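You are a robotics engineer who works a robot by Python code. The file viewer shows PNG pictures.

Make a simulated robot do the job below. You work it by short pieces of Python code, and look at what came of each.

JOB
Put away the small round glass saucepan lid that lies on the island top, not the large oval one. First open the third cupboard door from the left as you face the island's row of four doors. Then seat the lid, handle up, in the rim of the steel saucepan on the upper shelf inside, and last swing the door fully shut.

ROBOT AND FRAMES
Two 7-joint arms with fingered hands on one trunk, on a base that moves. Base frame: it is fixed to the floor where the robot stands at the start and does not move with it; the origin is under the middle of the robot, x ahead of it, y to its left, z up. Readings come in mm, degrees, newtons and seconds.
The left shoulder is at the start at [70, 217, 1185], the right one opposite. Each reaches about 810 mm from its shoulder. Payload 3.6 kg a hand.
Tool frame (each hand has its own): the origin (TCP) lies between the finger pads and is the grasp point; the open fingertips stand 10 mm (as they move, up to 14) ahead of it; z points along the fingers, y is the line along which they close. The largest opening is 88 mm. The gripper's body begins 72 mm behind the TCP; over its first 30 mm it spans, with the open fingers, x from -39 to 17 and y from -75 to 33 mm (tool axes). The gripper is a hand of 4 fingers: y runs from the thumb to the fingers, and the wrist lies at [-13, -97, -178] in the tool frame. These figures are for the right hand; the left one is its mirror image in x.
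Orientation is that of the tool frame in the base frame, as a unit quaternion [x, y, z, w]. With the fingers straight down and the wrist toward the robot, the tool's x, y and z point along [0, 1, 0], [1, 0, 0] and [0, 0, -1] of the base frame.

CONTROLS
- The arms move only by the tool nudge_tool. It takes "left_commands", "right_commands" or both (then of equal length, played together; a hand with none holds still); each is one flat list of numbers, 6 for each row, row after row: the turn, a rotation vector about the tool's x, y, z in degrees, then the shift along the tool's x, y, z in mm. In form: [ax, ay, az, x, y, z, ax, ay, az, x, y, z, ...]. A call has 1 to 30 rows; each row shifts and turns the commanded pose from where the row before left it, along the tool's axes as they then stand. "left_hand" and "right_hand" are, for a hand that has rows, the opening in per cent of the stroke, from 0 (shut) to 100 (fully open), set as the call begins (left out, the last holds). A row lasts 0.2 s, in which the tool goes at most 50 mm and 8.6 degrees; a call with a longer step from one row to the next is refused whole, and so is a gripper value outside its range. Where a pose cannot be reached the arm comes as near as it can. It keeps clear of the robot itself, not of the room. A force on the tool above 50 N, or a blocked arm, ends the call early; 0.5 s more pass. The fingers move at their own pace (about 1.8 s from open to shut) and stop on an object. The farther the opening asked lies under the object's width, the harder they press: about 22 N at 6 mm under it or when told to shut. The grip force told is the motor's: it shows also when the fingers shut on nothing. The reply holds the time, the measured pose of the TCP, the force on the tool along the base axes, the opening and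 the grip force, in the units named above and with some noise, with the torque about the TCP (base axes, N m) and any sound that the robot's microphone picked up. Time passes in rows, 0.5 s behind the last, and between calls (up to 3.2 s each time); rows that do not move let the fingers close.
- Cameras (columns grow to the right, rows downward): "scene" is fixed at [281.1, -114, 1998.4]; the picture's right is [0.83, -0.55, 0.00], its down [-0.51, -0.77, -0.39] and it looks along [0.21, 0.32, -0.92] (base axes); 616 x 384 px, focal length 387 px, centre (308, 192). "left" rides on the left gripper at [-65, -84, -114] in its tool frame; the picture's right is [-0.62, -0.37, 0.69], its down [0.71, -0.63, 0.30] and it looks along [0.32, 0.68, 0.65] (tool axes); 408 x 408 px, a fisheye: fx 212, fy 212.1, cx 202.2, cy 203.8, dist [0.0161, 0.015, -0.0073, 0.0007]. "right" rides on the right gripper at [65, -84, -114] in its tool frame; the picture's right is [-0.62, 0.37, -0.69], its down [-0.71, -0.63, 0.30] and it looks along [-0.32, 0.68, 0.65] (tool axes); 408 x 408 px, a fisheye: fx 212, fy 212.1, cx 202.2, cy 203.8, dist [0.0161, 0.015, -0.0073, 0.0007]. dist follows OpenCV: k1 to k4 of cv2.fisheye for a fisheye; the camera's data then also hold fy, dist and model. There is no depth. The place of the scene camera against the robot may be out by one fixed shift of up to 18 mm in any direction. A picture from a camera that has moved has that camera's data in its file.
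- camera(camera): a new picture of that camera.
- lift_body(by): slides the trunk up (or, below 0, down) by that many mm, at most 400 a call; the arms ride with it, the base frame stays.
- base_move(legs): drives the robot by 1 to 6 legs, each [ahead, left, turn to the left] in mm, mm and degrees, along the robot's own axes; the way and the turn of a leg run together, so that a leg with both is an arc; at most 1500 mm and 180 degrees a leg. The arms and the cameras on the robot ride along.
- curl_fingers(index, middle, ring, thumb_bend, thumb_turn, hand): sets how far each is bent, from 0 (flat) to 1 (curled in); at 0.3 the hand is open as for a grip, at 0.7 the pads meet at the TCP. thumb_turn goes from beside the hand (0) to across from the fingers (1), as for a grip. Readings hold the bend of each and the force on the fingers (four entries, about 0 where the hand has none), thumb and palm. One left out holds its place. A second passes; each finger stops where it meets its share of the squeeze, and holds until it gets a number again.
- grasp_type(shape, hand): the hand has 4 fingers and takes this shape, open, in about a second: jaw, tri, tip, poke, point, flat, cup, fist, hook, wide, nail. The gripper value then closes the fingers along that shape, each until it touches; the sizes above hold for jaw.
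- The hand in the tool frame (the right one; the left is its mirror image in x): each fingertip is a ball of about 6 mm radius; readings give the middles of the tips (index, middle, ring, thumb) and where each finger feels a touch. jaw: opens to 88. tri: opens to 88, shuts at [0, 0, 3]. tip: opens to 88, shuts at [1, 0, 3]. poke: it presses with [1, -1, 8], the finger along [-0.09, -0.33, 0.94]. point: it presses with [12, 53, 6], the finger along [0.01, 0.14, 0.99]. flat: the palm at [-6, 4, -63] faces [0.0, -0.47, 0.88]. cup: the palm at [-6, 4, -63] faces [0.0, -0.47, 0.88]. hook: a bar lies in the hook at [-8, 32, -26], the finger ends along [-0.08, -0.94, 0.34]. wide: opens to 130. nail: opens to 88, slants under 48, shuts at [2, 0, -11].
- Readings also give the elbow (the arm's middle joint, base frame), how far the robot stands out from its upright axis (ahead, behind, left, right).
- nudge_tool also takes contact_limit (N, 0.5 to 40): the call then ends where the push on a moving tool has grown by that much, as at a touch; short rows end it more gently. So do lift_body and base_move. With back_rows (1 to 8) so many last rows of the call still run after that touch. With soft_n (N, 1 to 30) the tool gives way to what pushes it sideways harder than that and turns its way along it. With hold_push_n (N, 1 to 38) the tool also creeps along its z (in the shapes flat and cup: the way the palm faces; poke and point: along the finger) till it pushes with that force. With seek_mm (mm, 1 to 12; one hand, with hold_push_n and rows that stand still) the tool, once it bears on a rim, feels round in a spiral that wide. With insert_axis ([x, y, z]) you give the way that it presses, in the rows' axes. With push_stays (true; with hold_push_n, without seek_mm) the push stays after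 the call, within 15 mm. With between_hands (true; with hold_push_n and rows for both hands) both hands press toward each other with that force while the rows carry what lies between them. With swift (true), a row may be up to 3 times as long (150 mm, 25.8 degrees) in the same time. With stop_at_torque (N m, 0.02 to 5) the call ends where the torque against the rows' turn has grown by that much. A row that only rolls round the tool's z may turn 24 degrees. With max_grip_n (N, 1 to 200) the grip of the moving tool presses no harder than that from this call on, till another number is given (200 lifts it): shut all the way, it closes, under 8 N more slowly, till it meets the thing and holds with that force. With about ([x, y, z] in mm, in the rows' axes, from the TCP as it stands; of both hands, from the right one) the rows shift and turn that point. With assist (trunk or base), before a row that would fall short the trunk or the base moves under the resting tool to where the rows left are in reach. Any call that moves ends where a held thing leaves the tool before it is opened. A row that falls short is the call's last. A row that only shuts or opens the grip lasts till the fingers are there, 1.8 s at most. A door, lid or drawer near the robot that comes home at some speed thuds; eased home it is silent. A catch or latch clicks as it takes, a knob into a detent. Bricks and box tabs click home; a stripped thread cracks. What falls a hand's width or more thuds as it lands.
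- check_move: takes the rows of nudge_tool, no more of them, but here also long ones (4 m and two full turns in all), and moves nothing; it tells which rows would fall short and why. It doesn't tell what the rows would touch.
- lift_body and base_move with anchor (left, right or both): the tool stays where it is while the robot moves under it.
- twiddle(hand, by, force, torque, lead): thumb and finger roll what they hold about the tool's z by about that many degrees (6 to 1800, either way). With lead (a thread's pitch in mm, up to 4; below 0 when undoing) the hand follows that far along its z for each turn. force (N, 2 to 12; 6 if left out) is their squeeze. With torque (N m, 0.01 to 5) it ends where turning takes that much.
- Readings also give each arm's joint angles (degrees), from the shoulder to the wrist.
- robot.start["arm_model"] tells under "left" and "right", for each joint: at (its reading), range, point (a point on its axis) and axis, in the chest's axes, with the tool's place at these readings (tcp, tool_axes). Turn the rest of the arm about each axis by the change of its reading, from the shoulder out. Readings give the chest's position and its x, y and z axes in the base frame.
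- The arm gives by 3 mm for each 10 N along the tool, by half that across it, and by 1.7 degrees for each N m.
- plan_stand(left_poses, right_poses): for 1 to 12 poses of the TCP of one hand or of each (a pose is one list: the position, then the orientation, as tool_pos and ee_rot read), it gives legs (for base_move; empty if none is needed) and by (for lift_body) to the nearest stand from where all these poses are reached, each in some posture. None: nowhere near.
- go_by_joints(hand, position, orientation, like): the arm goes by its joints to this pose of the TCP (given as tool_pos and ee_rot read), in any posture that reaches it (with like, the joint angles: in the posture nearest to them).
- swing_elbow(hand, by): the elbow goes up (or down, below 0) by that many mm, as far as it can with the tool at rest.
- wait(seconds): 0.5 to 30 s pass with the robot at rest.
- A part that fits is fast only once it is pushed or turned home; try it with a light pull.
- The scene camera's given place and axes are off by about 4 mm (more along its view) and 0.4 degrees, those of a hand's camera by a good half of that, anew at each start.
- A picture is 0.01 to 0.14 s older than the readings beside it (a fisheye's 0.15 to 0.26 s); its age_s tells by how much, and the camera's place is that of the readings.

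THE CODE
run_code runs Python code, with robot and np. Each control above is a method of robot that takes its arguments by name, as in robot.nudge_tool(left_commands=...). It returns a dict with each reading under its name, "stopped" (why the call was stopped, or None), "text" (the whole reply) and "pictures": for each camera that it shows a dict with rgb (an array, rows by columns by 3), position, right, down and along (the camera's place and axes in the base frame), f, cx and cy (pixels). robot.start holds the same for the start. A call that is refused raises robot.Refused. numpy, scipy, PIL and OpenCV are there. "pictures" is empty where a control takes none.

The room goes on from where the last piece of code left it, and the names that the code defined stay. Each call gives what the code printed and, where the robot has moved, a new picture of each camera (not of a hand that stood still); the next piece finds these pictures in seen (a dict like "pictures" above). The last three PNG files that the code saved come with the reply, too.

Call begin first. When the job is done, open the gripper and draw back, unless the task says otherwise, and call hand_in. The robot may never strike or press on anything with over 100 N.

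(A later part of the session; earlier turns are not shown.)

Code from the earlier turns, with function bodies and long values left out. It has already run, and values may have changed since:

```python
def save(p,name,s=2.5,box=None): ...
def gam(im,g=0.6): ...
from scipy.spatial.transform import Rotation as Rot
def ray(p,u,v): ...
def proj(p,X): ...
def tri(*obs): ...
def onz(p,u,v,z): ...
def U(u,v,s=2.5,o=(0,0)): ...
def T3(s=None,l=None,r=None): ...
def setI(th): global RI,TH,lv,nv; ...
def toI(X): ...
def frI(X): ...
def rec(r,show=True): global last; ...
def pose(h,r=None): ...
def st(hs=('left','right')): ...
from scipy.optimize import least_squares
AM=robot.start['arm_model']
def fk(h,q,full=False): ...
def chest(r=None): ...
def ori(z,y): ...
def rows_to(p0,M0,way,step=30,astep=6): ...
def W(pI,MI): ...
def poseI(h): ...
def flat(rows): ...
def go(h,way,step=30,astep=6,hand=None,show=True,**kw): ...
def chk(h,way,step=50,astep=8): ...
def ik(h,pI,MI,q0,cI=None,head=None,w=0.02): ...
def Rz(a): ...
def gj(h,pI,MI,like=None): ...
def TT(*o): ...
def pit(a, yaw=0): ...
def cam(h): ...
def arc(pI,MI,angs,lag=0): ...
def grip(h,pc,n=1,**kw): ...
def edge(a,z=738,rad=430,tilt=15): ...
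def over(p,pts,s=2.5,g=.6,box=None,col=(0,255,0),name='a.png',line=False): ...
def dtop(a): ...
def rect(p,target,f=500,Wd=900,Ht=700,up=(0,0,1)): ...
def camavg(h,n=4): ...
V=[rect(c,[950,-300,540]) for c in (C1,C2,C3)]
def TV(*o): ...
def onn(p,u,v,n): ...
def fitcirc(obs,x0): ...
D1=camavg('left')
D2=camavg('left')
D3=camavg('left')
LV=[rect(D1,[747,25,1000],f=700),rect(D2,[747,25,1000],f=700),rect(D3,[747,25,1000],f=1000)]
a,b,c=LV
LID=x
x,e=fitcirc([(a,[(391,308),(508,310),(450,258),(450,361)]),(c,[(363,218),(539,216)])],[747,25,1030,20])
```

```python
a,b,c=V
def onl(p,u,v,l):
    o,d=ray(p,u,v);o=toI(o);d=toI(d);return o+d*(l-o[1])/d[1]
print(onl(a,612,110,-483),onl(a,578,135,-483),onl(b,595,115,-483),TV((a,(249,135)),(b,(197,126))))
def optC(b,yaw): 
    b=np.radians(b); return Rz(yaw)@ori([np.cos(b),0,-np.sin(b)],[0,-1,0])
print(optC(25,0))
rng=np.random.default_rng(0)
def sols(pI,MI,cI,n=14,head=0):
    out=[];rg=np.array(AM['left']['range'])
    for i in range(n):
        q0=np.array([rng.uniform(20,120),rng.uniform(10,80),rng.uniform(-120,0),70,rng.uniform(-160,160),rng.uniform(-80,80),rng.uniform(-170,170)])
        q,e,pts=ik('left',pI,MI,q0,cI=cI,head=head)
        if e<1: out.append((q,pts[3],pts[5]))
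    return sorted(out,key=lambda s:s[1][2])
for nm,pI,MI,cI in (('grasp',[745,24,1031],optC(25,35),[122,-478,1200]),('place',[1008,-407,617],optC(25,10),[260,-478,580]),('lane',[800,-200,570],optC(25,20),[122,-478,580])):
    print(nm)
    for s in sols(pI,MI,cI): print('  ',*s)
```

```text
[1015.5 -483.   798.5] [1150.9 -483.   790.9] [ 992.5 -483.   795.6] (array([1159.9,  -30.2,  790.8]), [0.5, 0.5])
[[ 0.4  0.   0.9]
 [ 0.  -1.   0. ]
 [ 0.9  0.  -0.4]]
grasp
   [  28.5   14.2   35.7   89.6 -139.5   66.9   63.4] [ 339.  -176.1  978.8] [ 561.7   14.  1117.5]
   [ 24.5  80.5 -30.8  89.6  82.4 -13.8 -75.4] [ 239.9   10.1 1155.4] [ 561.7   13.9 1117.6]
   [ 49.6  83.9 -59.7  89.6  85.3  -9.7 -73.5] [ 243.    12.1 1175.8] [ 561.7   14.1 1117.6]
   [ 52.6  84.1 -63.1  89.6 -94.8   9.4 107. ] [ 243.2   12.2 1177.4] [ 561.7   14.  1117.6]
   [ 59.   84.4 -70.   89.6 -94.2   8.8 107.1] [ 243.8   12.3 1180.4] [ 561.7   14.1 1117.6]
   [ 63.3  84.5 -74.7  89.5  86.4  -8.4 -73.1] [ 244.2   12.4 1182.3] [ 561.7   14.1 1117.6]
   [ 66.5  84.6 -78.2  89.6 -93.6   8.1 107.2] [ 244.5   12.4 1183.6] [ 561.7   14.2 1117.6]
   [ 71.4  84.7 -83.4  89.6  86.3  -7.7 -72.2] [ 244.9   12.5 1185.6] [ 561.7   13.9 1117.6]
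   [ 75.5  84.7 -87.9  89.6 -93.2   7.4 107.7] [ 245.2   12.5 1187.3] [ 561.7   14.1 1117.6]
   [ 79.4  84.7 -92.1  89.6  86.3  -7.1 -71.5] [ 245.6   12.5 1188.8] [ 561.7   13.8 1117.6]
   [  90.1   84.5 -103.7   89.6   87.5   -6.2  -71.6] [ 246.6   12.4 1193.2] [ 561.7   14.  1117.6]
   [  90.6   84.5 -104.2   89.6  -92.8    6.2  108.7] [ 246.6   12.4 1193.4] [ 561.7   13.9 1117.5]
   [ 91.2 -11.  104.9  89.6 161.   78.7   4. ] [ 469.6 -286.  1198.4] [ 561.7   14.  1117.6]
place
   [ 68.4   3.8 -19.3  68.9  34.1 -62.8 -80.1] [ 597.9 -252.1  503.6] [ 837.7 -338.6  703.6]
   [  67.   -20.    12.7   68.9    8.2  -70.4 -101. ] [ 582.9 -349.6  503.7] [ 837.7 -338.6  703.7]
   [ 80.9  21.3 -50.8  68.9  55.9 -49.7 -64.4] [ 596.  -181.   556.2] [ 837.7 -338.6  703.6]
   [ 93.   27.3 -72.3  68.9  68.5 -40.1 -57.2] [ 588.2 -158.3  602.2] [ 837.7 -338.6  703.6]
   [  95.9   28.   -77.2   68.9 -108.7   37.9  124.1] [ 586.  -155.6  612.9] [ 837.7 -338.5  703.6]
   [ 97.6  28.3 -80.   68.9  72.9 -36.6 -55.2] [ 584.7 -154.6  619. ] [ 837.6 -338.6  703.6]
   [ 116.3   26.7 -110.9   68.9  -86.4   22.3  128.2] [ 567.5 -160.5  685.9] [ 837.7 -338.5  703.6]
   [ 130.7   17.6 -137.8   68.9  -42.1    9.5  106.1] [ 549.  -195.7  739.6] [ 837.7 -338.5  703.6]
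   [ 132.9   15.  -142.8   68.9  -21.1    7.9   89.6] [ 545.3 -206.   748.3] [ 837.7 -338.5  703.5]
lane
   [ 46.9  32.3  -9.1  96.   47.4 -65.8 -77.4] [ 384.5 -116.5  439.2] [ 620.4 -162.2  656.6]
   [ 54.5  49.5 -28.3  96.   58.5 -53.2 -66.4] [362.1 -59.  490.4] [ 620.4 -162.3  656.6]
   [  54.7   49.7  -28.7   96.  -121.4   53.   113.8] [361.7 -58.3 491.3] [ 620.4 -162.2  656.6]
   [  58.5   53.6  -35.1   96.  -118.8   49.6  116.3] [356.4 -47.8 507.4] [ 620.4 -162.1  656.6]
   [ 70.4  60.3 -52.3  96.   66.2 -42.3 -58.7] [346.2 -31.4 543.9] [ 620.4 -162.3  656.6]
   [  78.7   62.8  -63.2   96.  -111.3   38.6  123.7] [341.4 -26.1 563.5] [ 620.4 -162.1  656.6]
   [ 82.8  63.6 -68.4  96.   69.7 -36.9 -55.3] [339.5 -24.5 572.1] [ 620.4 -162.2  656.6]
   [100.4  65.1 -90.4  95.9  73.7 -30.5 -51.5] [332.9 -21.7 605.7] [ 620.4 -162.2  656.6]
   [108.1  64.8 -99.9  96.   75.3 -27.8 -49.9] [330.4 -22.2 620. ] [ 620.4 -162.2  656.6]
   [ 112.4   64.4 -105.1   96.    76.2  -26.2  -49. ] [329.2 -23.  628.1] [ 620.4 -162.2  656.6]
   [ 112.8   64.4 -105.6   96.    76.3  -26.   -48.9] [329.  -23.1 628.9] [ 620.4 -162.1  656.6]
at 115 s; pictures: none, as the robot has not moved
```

```python
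MG=optC(25,35)
r=go('left',[(np.array([660,30,1160.]),pit(55,10))])
pre=np.array([745.5,24.5,1031])-MG[:,2]*70+np.array([0,0,70])
print(pre)
q,e,pts=ik('left',pre,MG,np.array([55,75,-60,100,85,-20,-75.]));print(q,e,pts[3])
try: r=gj('left',pre,MG,q)
except robot.Refused as ex:
    print(ex); chk('left',[(pre,MG)])
```

```text
t 118.2 stopped None base [396.8, -291.8, 39.4] chestI [ 119.7 -477.1 1237.1]
  left I [ 660.1   31.4 1161.9] x [-0.17, 0.98, 0.0] y [0.8, 0.14, 0.58] z [0.57, 0.1, -0.82] F [-0.2 -0.7  0.6] w 86.9 g 0.0 elb [ 195.1  -34.6 1398.5] q [7.7, 128.5, -33.6, 109.2, 147.8, 13.5, -22.0]
[ 693.5  -11.9 1130.6]
[ 59.9  97.3 -65.5 108.6  63.7 -15.4 -44.6] 0.02828701697697072 [ 190.5   18.1 1251.6]
t 121.5 stopped None base [396.8, -291.8, 39.4] chestI [ 120.8 -478.2 1237.7]
  left I [ 693.3  -11.8 1130.5] x [0.35, 0.25, 0.9] y [0.57, -0.82, 0.0] z [0.74, 0.52, -0.43] F [-0.5  0.4  0.3] w 86.9 g 0.0 elb [ 190.7   17.5 1258. ] q [51.1, 98.1, -57.6, 108.5, 64.5, -14.1, -44.0]
at 121 s; pictures: scene, left
```

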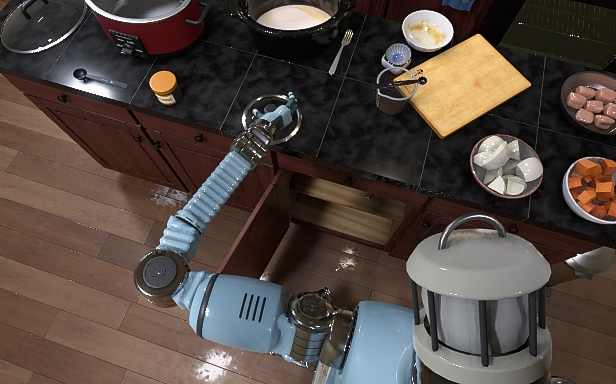

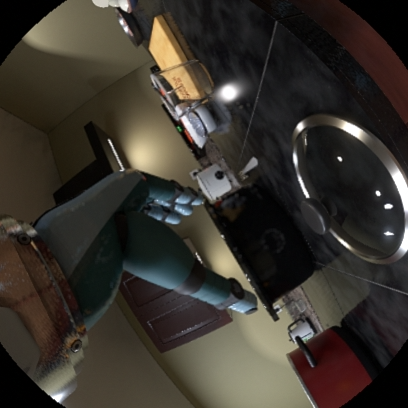

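```python
KN=np.array([745.5,24.5,1032]); fw=Rz(35)@np.array([1,0,0.])
r=go('left',[(KN-fw*30+np.array([0,0,40]),MG)],step=15,hand=80)
r=go('left',[(KN-fw*25+np.array([0,0,8]),MG)],step=8,contact_limit=4)
E1=camavg('left')
def circ(c,rad,n=48,M=np.eye(3)): 
    t=np.linspace(0,2*np.pi,n,endpoint=False);return list(np.array(c)+np.stack([rad*np.cos(t),rad*np.sin(t),0*t],1)@M.T)
v=rect(E1,KN-np.array([0,0,25]),f=500,Wd=1000)
over(v,circ(KN,20.5,24)+circ([745.5,24.5,988.5],90.5),s=1)
```

```text
t 123.0 stopped None base [396.8, -291.8, 39.4] chestI [ 120.4 -478.4 1237.7]
  left I [ 721.5    6.6 1072.3] x [0.35, 0.24, 0.91] y [0.57, -0.82, -0.0] z [0.74, 0.52, -0.42] F [-0.8 -0.5  0.1] w 73.7 g 4.6 elb [ 225.4   17.4 1232.1] q [47.6, 89.7, -60.3, 97.8, 60.6, -8.0, -46.2]
t 124.8 stopped None base [396.8, -291.8, 39.4] chestI [ 120.6 -478.2 1237.7]
  left I [ 723.8   13.  1039.6] x [0.34, 0.24, 0.91] y [0.57, -0.82, 0.0] z [0.75, 0.52, -0.42] F [-0.6  0.2 -0.8] w 74.4 g 0.1 elb [ 231.5   14.6 1219.9] q [42.8, 87.0, -59.5, 94.5, 47.7, -4.1, -34.7]
at 125 s; pictures: scene, left, a.png
```

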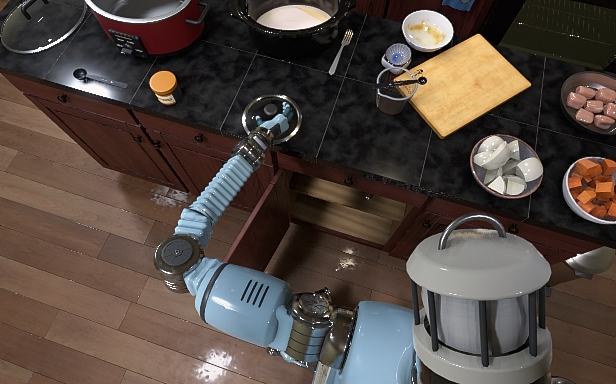

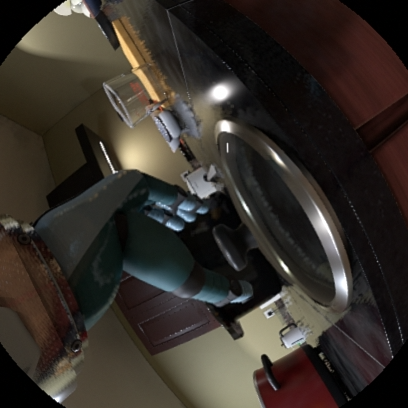

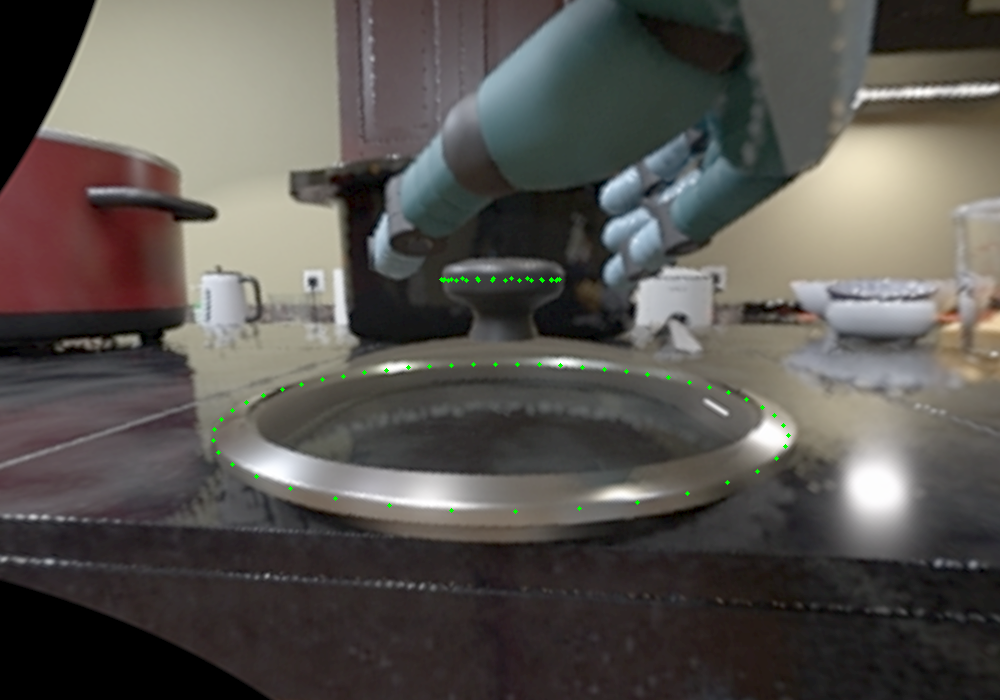

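```python
r=go('left',[(np.array([746.5,24.5,1030.5]),MG)],step=6,contact_limit=4)
E2=camavg('left'); PE2=poseI('left')
r=grip('left',0,3,max_grip_n=20)
E3=camavg('left'); PE3=poseI('left')
for p,nm in ((E2,'a.png'),(E3,'b.png')):
    v=rect(p,KN-np.array([0,0,25]),f=500,Wd=1000)
    over(v,circ(KN,20.5,12)+circ([745.5,24.5,988.5],90.5),s=1,name=nm)
```

```text
t 127.0 stopped None base [396.8, -291.8, 39.4] chestI [ 119.6 -477.5 1247.7]
  left I [ 747.2   22.8 1031.4] x [0.34, 0.24, 0.91] y [0.58, -0.82, 0.0] z [0.74, 0.52, -0.42] F [ 0.3  0.3 -0.5] w 74.5 g 0.0 elb [ 254.3   11.7 1216.1] q [59.4, 81.4, -77.5, 85.9, 72.8, -1.4, -60.3]
t 130.4 stopped None base [396.8, -291.8, 39.4] chestI [ 119.7 -477.8 1248.9]
  left I [ 745.8   24.1 1033.2] x [0.34, 0.25, 0.91] y [0.58, -0.81, 0.0] z [0.74, 0.53, -0.42] F [-0.6  1.4  3.1] w 32.7 g 20.0 elb [ 257.1    7.1 1220.4] q [60.1, 81.5, -78.0, 85.9, 73.4, -1.6, -60.7]
[[-4.3, 31.4, 5.4], [9.7, 13.2, 2.8], [23.1, 21.8, 1.2], [-2.9, -12.7, 0.7]] [6.7, 8.2, 0.0, 0.0, 13.4, 0.0] [0.06, -0.04, 0.04]
at 131 s; pictures: scene, left, a.png, b.png
```

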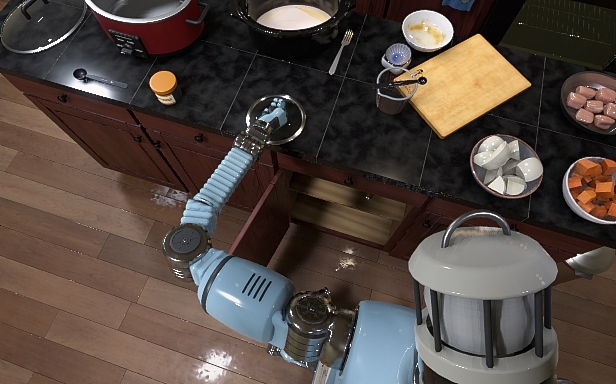

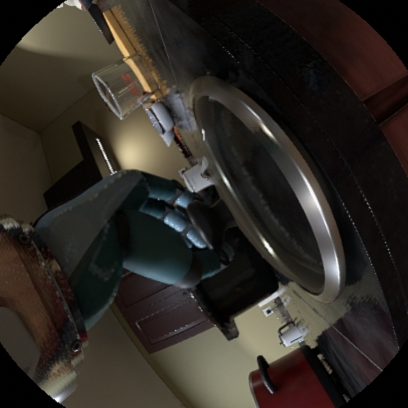

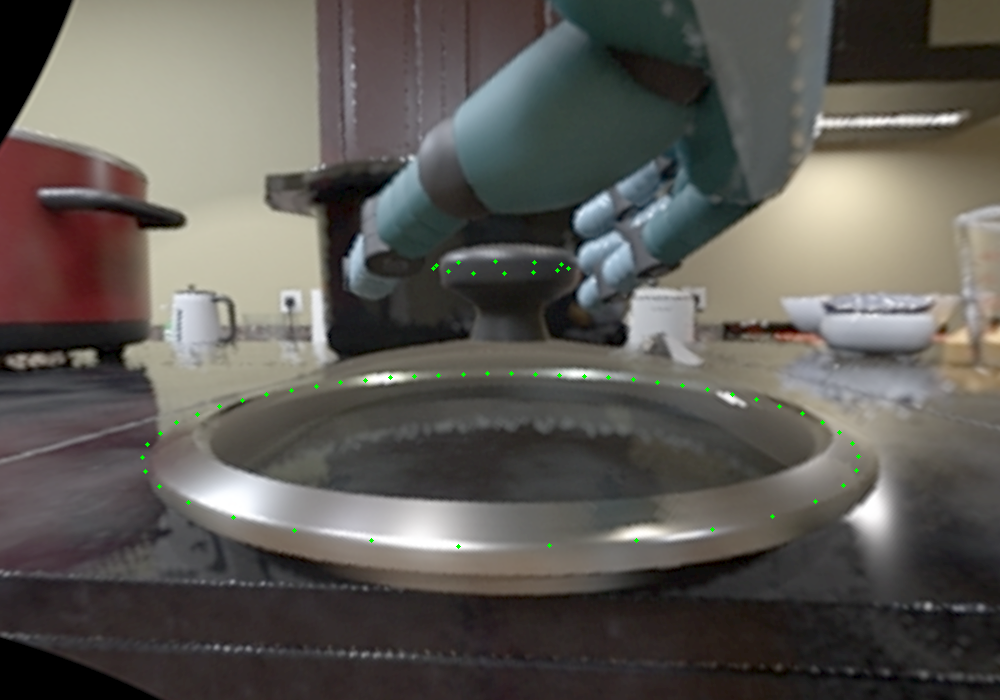

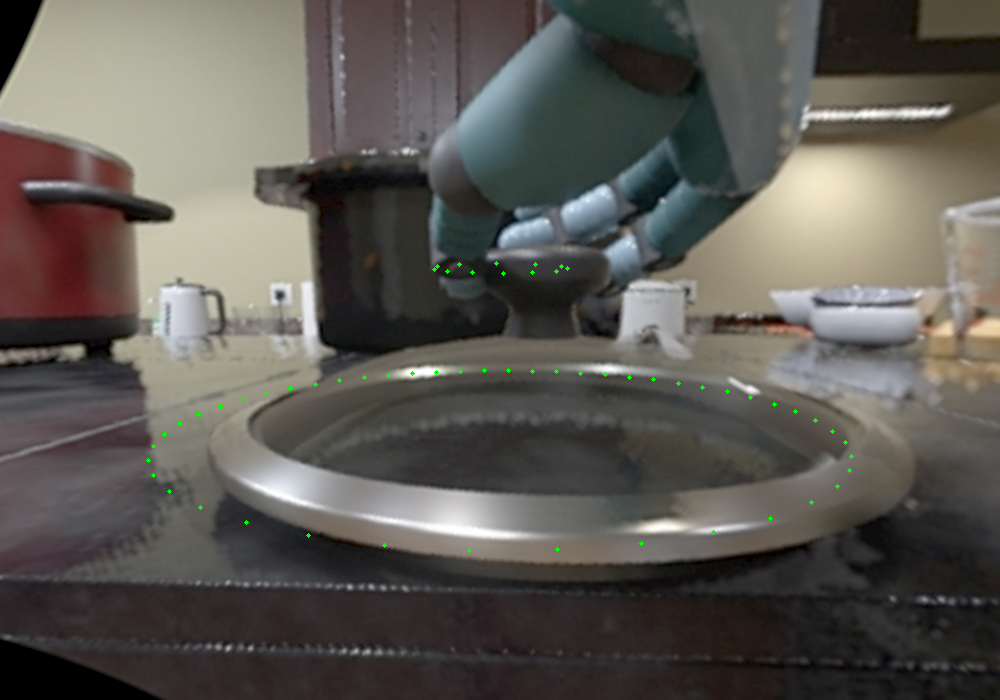

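```python
pI,MI=poseI('left')
r=go('left',[(pI+np.array([0,0,12]),MI)],step=3)
print(r['left_fingertips'],r['left_finger forces'],r['left_moment'])
r=rec(robot.wait(seconds=1.5),False);print(r['left_mean force'])
E4=camavg('left'); PE4=poseI('left')
v=rect(E4,KN-np.array([0,0,13]),f=500,Wd=1000)
over(v,circ([755,15,988.5+12],90.5),s=1)
```

```text
t 132.0 stopped None base [396.8, -291.8, 39.4] chestI [ 119.5 -477.8 1249. ]
  left I [ 747.4   23.6 1043.1] x [0.34, 0.25, 0.91] y [0.58, -0.81, 0.0] z [0.74, 0.53, -0.42] F [ 0.7  0.6 -2.7] w 20.2 g 20.0 elb [ 252.3   10.2 1219.7] q [63.2, 82.2, -80.0, 86.7, 77.5, -3.0, -64.4]
[[-7.2, 32.2, 4.8], [9.6, 4.5, 2.8], [23.9, 14.4, 1.2], [-2.7, -8.8, 0.9]] [13.9, 4.1, 0.0, 0.0, 14.7, 0.0] [0.01, 0.01, -0.02]
[0.2, -0.04, -2.89]
at 134 s; pictures: scene, left, a.png
```

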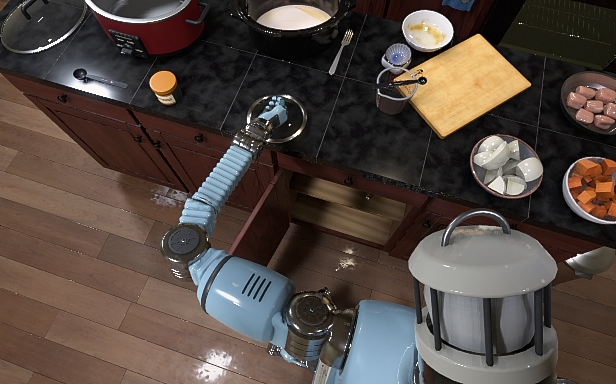

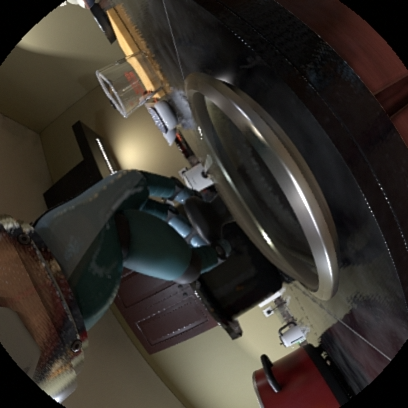

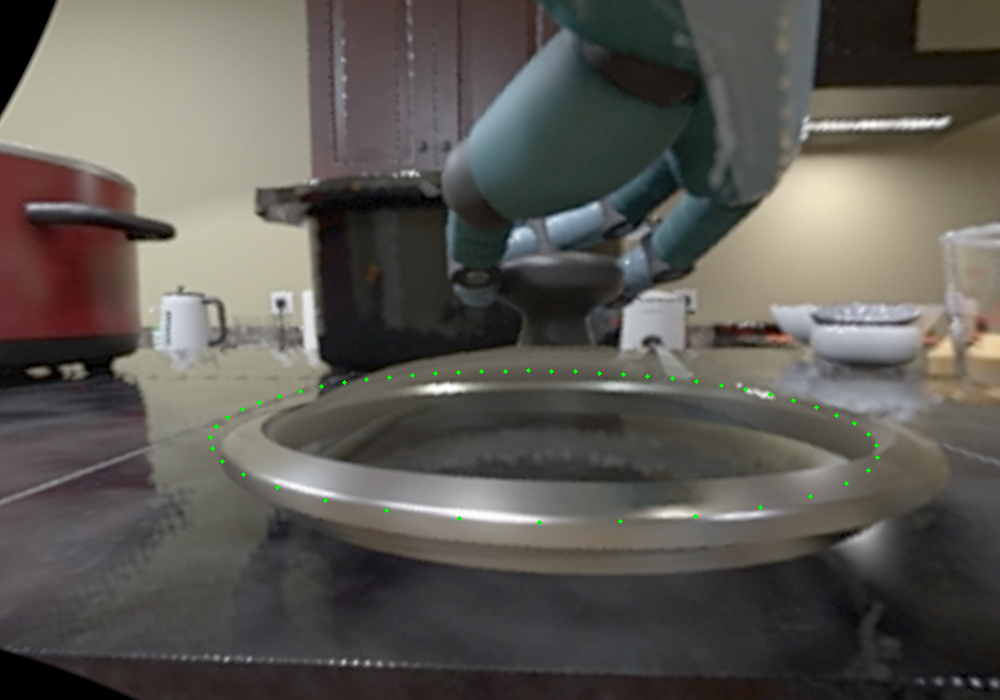

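```python
v2=rect(E2,KN-np.array([0,0,35]),f=800,Wd=1400,Ht=800); v4=rect(E4,KN+np.array([8,-12,-25]),f=800,Wd=1400,Ht=800)
over(v2,[],s=1,name='a.png');over(v4,[],s=1,name='b.png')
sc=robot.camera(camera='scene')['pictures']['scene']; save(gam(sc['rgb']),'c.png',10,(235,80,320,165))
r=rec(robot.wait(seconds=2),False);print(r['left_fingertips'],r['left_finger forces'],r['left_bend'])
```

```text
[[-6.1, 33.4, 4.0], [8.4, 2.6, 1.6], [23.9, 14.4, 1.2], [-2.7, -8.8, 0.9]] [15.6, 4.5, 0.0, 0.0, 16.4, 0.0] [0.45, 0.71, 0.63, 0.65, 1.0]
at 136 s; pictures: scene, a.png, b.png, c.png
```

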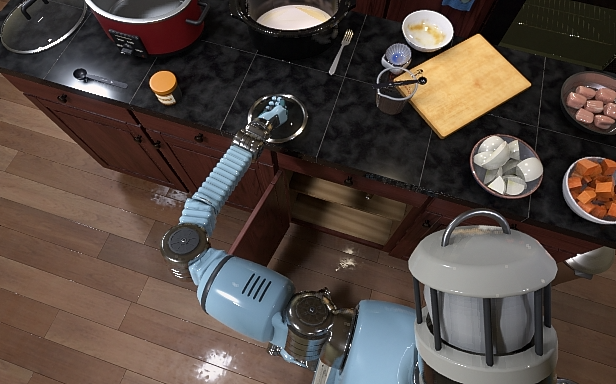

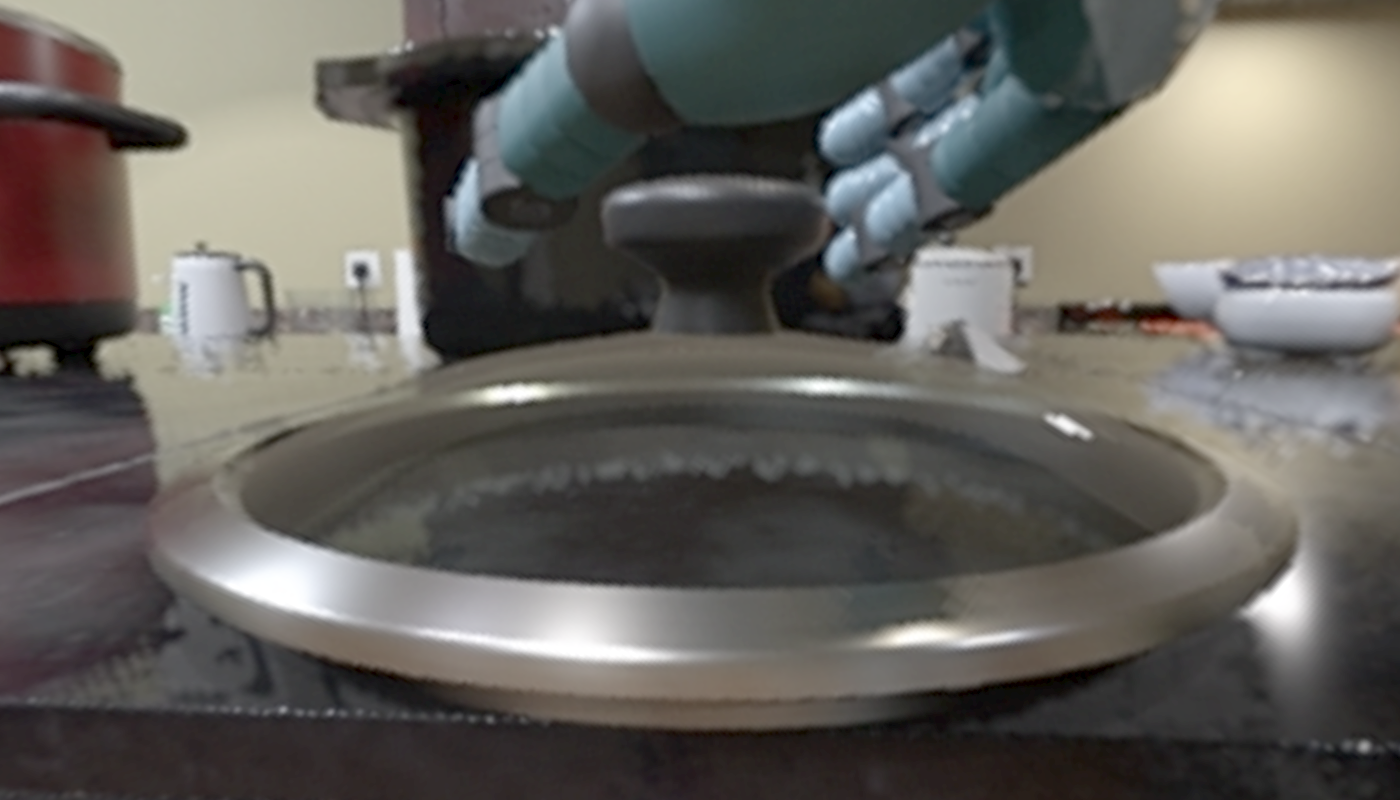

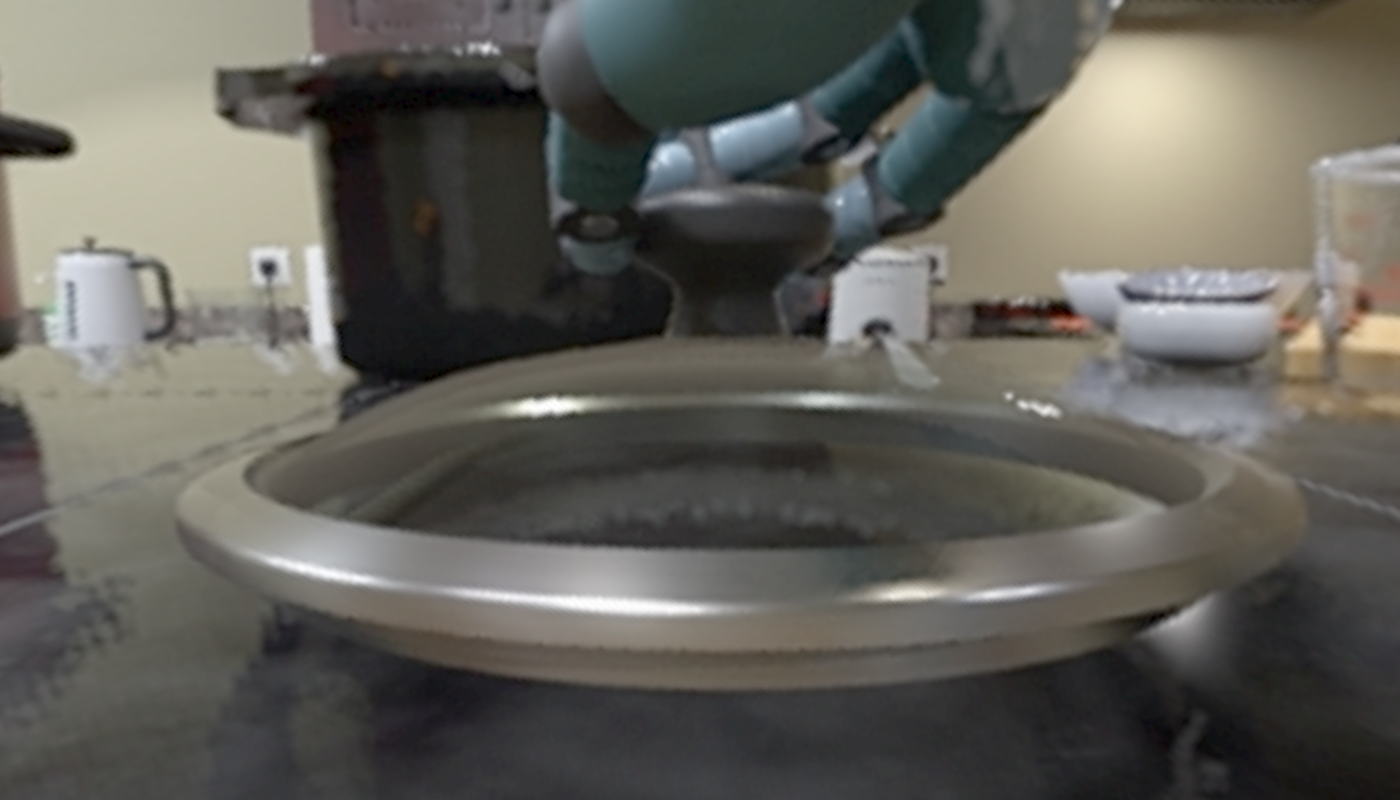

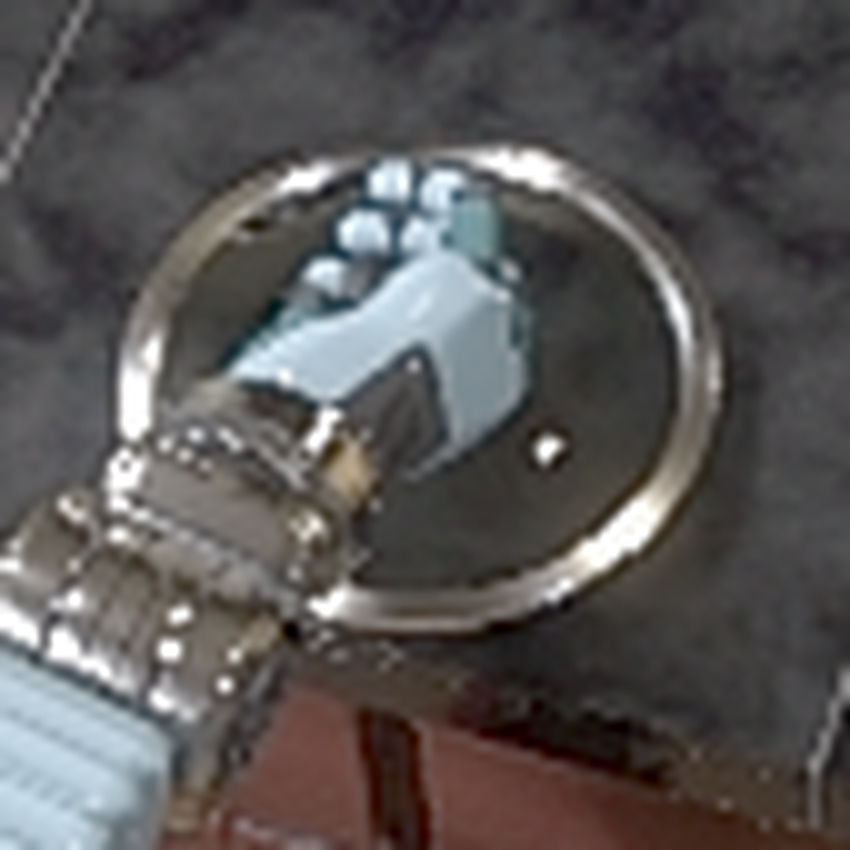

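```python
pI,MI=poseI('left')
r=go('left',[(np.array([pI[0],pI[1],1032.0]),MG)],step=2,contact_limit=5)
r=grip('left',90,2)
E5=camavg('left',6); st(['left'])
v5=rect(E5,KN+np.array([8,-12,-35]),f=800,Wd=1400,Ht=800); over(v5,[],s=1)
```

```text
t 137.8 stopped None base [396.8, -291.8, 39.4] chestI [ 119.7 -477.8 1249.1]
  left I [ 747.2   24.4 1032.8] x [0.34, 0.24, 0.91] y [0.58, -0.82, -0.0] z [0.74, 0.52, -0.42] F [ 1.2  0.4 -0.4] w 19.9 g 20.3 elb [ 255.5    7.4 1221.9] q [65.6, 81.7, -84.0, 85.9, 84.3, -1.3, -71.0]
t 139.8 stopped None base [396.8, -291.8, 39.4] chestI [ 119.7 -478.1 1249.1]
  left I [ 748.1   23.3 1033.4] x [0.35, 0.24, 0.91] y [0.57, -0.82, 0.0] z [0.74, 0.52, -0.42] F [0.8 0.1 0.3] w 82.0 g 0.1 elb [ 257.8    9.  1222. ] q [66.2, 81.7, -84.7, 85.9, 86.3, -1.3, -72.8]
[[-4.4, 50.0, 2.4], [8.7, 45.7, 4.0], [22.3, 45.1, -0.4], [0.3, -46.3, 3.2]] [0.0, 0.0, 0.0, 0.0, 0.1, 0.0] [0.01, 0.0, -0.01]
t 139.8 stopped None base [396.8, -291.8, 39.4] chestI [ 119.7 -478.1 1249.1]
  left I [ 748.1   23.3 1033.4] x [0.35, 0.24, 0.91] y [0.57, -0.82, 0.0] z [0.74, 0.52, -0.42] F [0.8 0.1 0.3] w 82.0 g 0.1 elb [ 257.8    9.  1222. ] q [66.2, 81.7, -84.7, 85.9, 86.3, -1.3, -72.8]
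at 140 s; pictures: scene, left, a.png
```

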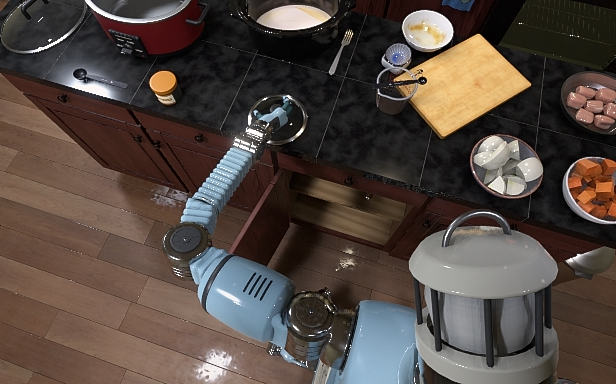

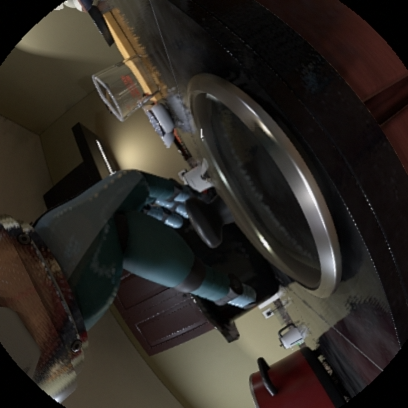

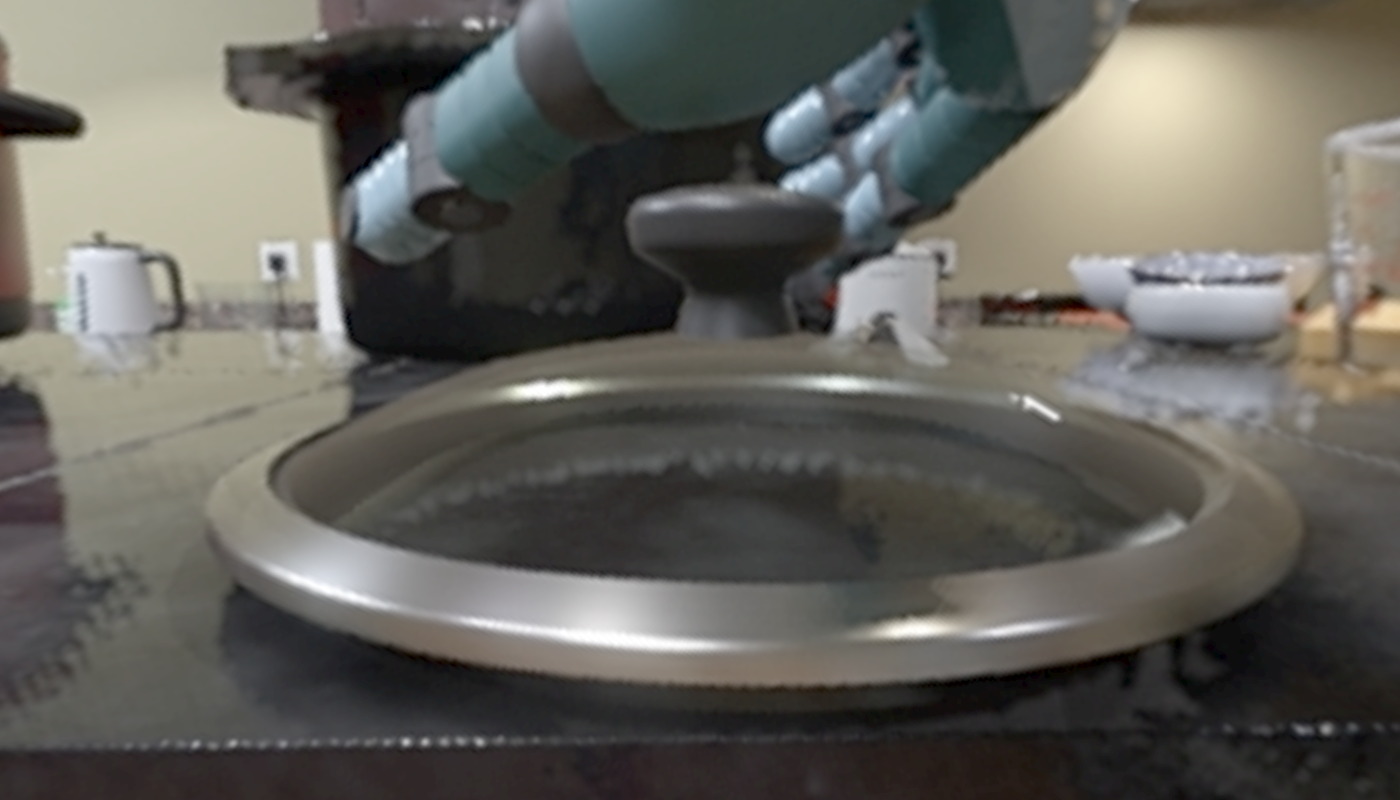

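```python
TT_=np.linspace(0,2*np.pi,1441)[:-1]
def cres(p,qs,c,rad,M=np.eye(3)):
    pts=np.array(c)+np.stack([rad*np.cos(TT_),rad*np.sin(TT_),0*TT_],1)@M.T
    uv=proj(p,frI(pts)); out=[]
    for q in qs:
        i=np.linalg.norm(uv-q,axis=1).argmin(); tg=uv[(i+1)%1440]-uv[i-1]; tg/=np.linalg.norm(tg)
        out.append((tg[0]*(q[1]-uv[i,1])-tg[1]*(q[0]-uv[i,0]))*212/p['f'])
    return out
v1=rect(E1,KN-np.array([0,0,25]),f=500,Wd=1000)
obs={'o':[(LV[0],[(218,400),(683,385),(450,612),(285,555),(635,525)]),(LV[1],[(234,400),(654,410),(445,572)]),(LV[2],[(72,434),(835,422),(450,556)]),(v1,[(213,440),(797,436),(510,523)]),(v2,[(147,545),(1298,525),(350,664),(550,692),(700,699),(900,692),(1100,662)])],
 'i':[(LV[0],[(246,400),(652,395),(450,577)]),(LV[1],[(262,400),(624,405),(445,541)]),(LV[2],[(113,410),(795,402),(450,497)]),(v1,[(257,425),(757,420),(500,474)]),(v2,[(241,490),(300,540),(400,567),(550,584),(700,588),(850,587),(1000,571),(1150,537),(1228,478)])],
 's':[(v2,[(500,713),(700,730),(900,719)]),(v1,[(510,541),(400,531),(620,532)]),(LV[2],[(450,574)])],
 'k':[(LV[0],[(391,308),(508,310),(450,258),(450,361)]),(LV[2],[(363,218),(539,216)]),(v2,[(602,215),(828,211)]),(v1,[(442,276),(565,274)])]}
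def f(x):
    out=[]
    for j,k in enumerate('oisk'):
        for p,qs in obs[k]: out+=cres(p,qs,[x[0],x[1],x[2+2*j]],x[3+2*j])
    return out+[(x[7]-82)*.1]
s=least_squares(f,[745.5,24.5,986,90,994,79,978,82,1033,20.5],diff_step=1e-4);print(s.x,np.round(s.fun,1))
LM={k:(s.x[2+2*j]-s.x[2],s.x[3+2*j]) for j,k in enumerate('oisk')};print(LM); ZO=s.x[2]
def fitlid(p,ob,x0,tilt=True):
    def f(x):
        M=Rot.from_rotvec([x[3]/100,x[4]/100,0]).as_matrix() if tilt else np.eye(3); out=[]
        for k,qs in ob.items(): out+=cres(p,qs,x[:3]+M[:,2]*LM[k][0],LM[k][1],M)
        return out
    s=least_squares(lambda d:f(np.array(x0)+d-100),np.zeros(5)+100,diff_step=1e-3); x=np.array(x0)+s.x-100
    return x[:3],Rot.from_rotvec([x[3]/100,x[4]/100,0]).as_matrix(),np.round(s.fun,1)
o2={k:[qs for p,qs in obs[k] if p is v2][0] for k in 'oisk'}
o4={'o':[(176,518),(1309,515),(400,627),(550,646),(750,653),(950,644),(1100,620)],'i':[(243,474),(300,512),(450,536),(700,549),(950,540),(1100,523),(1205,478)],'s':[(450,667),(750,690),(1000,672)],'k':[(634,220),(834,220)]}
o5={'o':[(205,527),(1304,522),(400,652),(550,675),(750,686),(950,680),(1100,657)],'i':[(268,475),(350,535),(500,566),(750,584),(950,576),(1100,551),(1205,485)],'k':[(626,224),(846,224)]}
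for v,o in ((v2,o2),(v4,o4),(v5,o5)):
    c,M,e=fitlid(v,o,[750,20,990,0,0]); print(c,np.degrees(M[:2,2]),'knob',c+M[:,2]*LM['k'][0],e)
```

```text
[ 743.8   22.1  986.1   90.9  991.3   80.6  989.2  100.3 1033.1   21.5] [ 0.9  0.2 -2.1  0.3 -2.5 -0.3  0.3 -1.7  1.7 -0.8 -2.5  1.5  0.1 -2.6 -2.2  1.8  1.1  0.9  0.9  0.8  0.5 -0.6 -2.6 -2.3 -2.2 -2.  -1.   2.6 -0.6 -3.5 -0.1
 -1.1 -2.3 -3.4  0.7  1.4  1.   0.3  0.9  0.5  0.8  5.8 -0.2  1.6  0.1  0.7 -1.3 -1.2 -0.7 -0.3 -2.3  1.4 -3.3  2.3 -0.2 -1.2 -0.7 -0.9 -0.6  1.8]
{'o': (np.float64(0.0), np.float64(90.91400074232672)), 'i': (np.float64(5.18089739339996), np.float64(80.64598066637662)), 's': (np.float64(3.0024889050208685), np.float64(100.28822823751815)), 'k': (np.float64(46.957781491637434), np.float64(21.452569467231307))}
[743.5  20.4 985.3] [0.5 0.7] knob [ 743.9   21.  1032.3] [ 1.  -2.   0.3  0.1  0.1  0.1 -0.4 -1.3 -0.   0.5  0.1 -0.4  0.3 -0.1 -0.3  2.2 -0.9  1.  -0.5 -0.3  0.7]
[746.5   7.9 997.6] [1.8 0.8] knob [ 747.9    8.5 1044.5] [-1.4  0.8 -1.7 -1.2 -1.  -0.6 -1.4  2.  -0.1 -1.8 -2.2 -1.6 -0.3 -1.5  1.4  4.1  2.6 -1.1 -3.3]
[747.9   6.  985.3] [0.9 0.3] knob [ 748.7    6.2 1032.3] [-1.8  2.3  0.4  0.2  0.2  0.7  0.3  2.  -0.7 -0.8 -0.3 -0.  -0.5 -2.6 -0.  -0.8]
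at 140 s; pictures: none, as the robot has not moved
```

```python
views=[LV[0],LV[1],LV[2],v1,v2]
def adj(p,d):
    Rm=Rot.from_rotvec(np.radians(d[3:6])).as_matrix(); q=dict(p); q['position']=p['position']+d[:3]
    for k in ('right','down','along'): q[k]=Rm@p[k]
    return q
def f(x):
    out=[];vv={id(p):adj(p,x[10+6*i:16+6*i]) for i,p in enumerate(views)}
    for j,k in enumerate('oisk'):
        for p,qs in obs[k]: out+=cres(vv[id(p)],qs,[x[0],x[1],x[2+2*j]],x[3+2*j])
    pr=(x[10:].reshape(-1,6)/np.array([2,2,2,.5,.5,.5])).ravel()*.5
    return np.r_[out,(x[7]-82)*.5,pr]
x0=np.r_[[744.5,23,986,90,992,80,978,82,1033,21],np.zeros(30)]
s=least_squares(lambda d:f(x0+d-100),np.zeros(40)+100,diff_step=2e-4); x=x0+s.x-100
print(x[:10]);print(x[10:].reshape(-1,6));print(np.round(s.fun[:-30],1))
LM={k:(x[2+2*j]-x[2],x[3+2*j]) for j,k in enumerate('oisk')};print(LM)
for v,o in ((v2,o2),(v4,o4),(v5,o5)):
    c,M,e=fitlid(v,o,[748,15,990,0,0]); print(c,np.degrees(M[:2,2]),'knob',c+M[:,2]*LM['k'][0],e)
```

```text
[ 743.3   23.4  987.6   90.2  992.7   80.   980.    81.6 1033.7   20.8]
[[-0.4 -1.6 -0.9  0.1  0.1 -0. ]
 [ 0.1 -0.5  1.7  0.   0.1  0.1]
 [ 0.5 -0.4 -1.9  0.5 -0.  -0.2]
 [ 0.3  0.9 -0.1  0.1 -0.   0.1]
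 [-0.6  1.9  1.   0.7  0.2  0.3]]
[ 0.1  1.1  0.2  1.3 -0.2  0.7  0.8 -0.2 -0.5 -0.3  0.3  0.1  0.1 -0.1  0.9 -2.   0.1 -0.1 -0.1 -0.1 -0.4 -1.2 -1.4  0.1 -1.2 -1.3  0.4  0.5  0.6 -0.8 -0.3
  0.1  0.  -1.3 -0.   0.4  0.1 -0.4  0.4  0.1 -0.   2.4 -0.1  0.2 -0.2  0.6 -0.7  0.2  0.  -1.1 -0.7  0.2 -0.9  0.7  0.2 -0.6  0.8 -0.9 -0.2 -0.2]
{'o': (np.float64(0.0), np.float64(90.24458564815944)), 'i': (np.float64(5.142316829247193), np.float64(79.9594701679872)), 's': (np.float64(-7.577733503186437), np.float64(81.64923838409536)), 'k': (np.float64(46.088474948442126), np.float64(20.756103532228238))}
[742.4  20.4 985.9] [0.2 0.7] knob [ 742.6   21.  1032. ] [ 0.9 -2.1  0.1 -0.1 -0.1 -0.1 -0.5 -1.3  0.1  0.5  0.1 -0.4  0.4  0.1 -0.   2.4 -0.   0.2 -0.2 -0.6  0.6]
[744.8   8.2 995.7] [3.8 0.7] knob [ 747.8    8.7 1041.7] [-1.2  1.1 -0.4  0.7  1.2  1.3  0.1  1.9 -0.5 -1.1 -0.8 -0.5  0.1 -2.  -0.8 -0.3  0.5  1.8 -0.5]
[746.9   6.  985.9] [0.6 0.3] knob [ 747.4    6.3 1032. ] [-1.8  2.2  0.4  0.1  0.   0.6  0.3  2.2 -0.5 -0.8 -0.2  0.1 -0.3 -2.5 -0.  -0.9]
at 140 s; pictures: none, as the robot has not moved
```

```python
KN2=np.array([748,8,1033.])
r=go('left',[(np.array([747.5,8.5,1027.0]),MG)],step=4,contact_limit=4)
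E6=camavg('left',6); r=rec(robot.wait(seconds=.5),False); st(['left'])
pI,MI=poseI('left'); tips=[pI+MI@np.array(t) for t in r['left_fingertips']]; print(np.array(tips))
v6=rect(E6,KN2,f=1200,Wd=1100,Ht=600); over(v6,tips+circ([747.4,6.3,1032],20.7,24),s=1)
```

```text
t 142.0 stopped None base [396.8, -291.8, 39.4] chestI [ 120.7 -478.3 1244.5]
  left I [ 746.2    7.7 1027. ] x [0.34, 0.24, 0.91] y [0.57, -0.82, 0.0] z [0.74, 0.52, -0.42] F [-0.3 -0.   0.3] w 81.0 g 0.1 elb [ 251.1    8.2 1204.1] q [46.6, 80.8, -62.9, 88.5, 51.7, -4.4, -41.4]
t 143.0 stopped None base [396.8, -291.8, 39.4] chestI [ 120.6 -478.2 1244.5]
  left I [ 746.1    7.4 1026.9] x [0.35, 0.24, 0.91] y [0.57, -0.82, -0.0] z [0.74, 0.52, -0.42] F [-0.3 -0.2  0. ] w 81.0 g 0.1 elb [ 251.1    8.2 1204.1] q [46.5, 80.8, -62.8, 88.5, 51.6, -4.5, -41.3]
[[ 772.9  -30.7 1022.1]
 [ 778.3  -25.8 1033.1]
 [ 779.4  -24.3 1047.3]
 [ 722.    47.1 1025.8]]
at 143 s; pictures: scene, left, a.png
```

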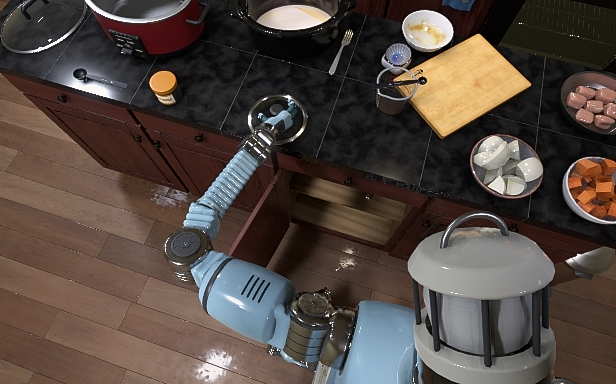

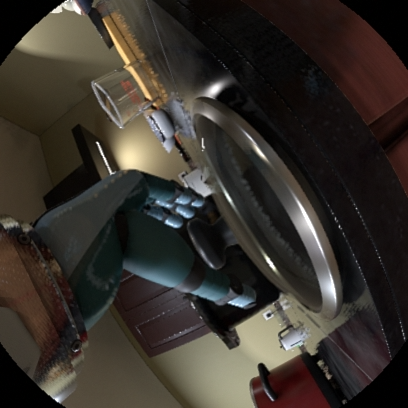

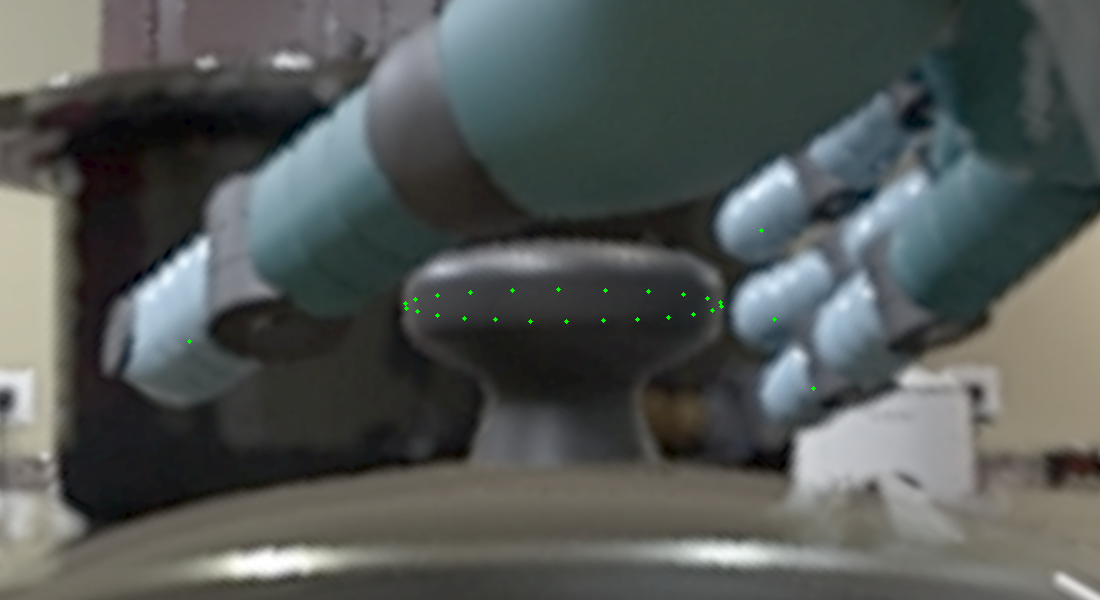

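```python
r=grip('left',0,3,max_grip_n=20)
E7=camavg('left'); 
pI,MI=poseI('left')
r=go('left',[(pI+np.array([0,0,15]),MI)],step=3)
for i in range(3):
    r=rec(robot.wait(seconds=1.5),False);print(r['left_fingertips'],r['left_finger forces'],r['left_mean force'])
E8=camavg('left'); PE8=poseI('left')
v7=rect(E7,KN2+np.array([0,0,-35]),f=800,Wd=1400,Ht=800); over(v7,[],s=1)
v8=rect(E8,KN2+np.array([0,0,-20]),f=800,Wd=1400,Ht=800); over(v8,[],s=1,name='b.png')
```

```text
t 146.9 stopped None base [396.8, -291.8, 39.4] chestI [ 121.2 -478.  1244.5]
  left I [ 747.1    7.5 1025.3] x [0.35, 0.24, 0.91] y [0.57, -0.82, -0.0] z [0.74, 0.52, -0.42] F [ 0.7 -0.4  0.4] w 24.7 g 19.5 elb [ 251.1    8.2 1204.1] q [46.0, 80.8, -62.2, 88.6, 50.9, -4.6, -40.8]
[[-4.3, 14.2, 2.8], [8.4, 23.7, 3.0], [22.7, 14.6, 0.4], [-2.9, -14.9, 2.3]] [10.0, 6.9, 0.1, 0.0, 16.5, 0.1] [0.01, -0.02, 0.01]
t 148.6 stopped None base [396.8, -291.8, 39.4] chestI [ 121.  -476.7 1244.2]
  left I [ 747.     7.2 1043.2] x [0.35, 0.24, 0.91] y [0.57, -0.82, -0.0] z [0.74, 0.52, -0.42] F [-0.1  0.3 -2.9] w 22.8 g 20.2 elb [ 250.1   10.6 1209.7] q [51.1, 82.1, -65.9, 89.9, 57.5, -6.0, -46.1]
[[-5.1, 13.1, 2.8], [8.4, 23.7, 3.0], [22.8, 13.5, 0.1], [-0.4, -13.9, 2.3]] [13.9, 8.9, 0.1, 0.1, 17.3, 0.0] [0.06, -0.18, -3.0]
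[[-5.1, 13.1, 2.8], [8.4, 23.7, 3.0], [22.8, 13.5, 0.1], [-0.4, -13.9, 2.3]] [13.0, 9.3, 0.0, 0.0, 18.7, 0.0] [-0.06, 0.03, -3.03]
[[-5.1, 13.1, 2.8], [8.4, 23.7, 3.0], [22.8, 13.5, 0.1], [-0.4, -13.9, 2.3]] [13.0, 9.2, 0.1, 0.1, 18.7, 0.1] [0.07, -0.09, -2.95]
at 154 s; pictures: scene, left, a.png, b.png
```

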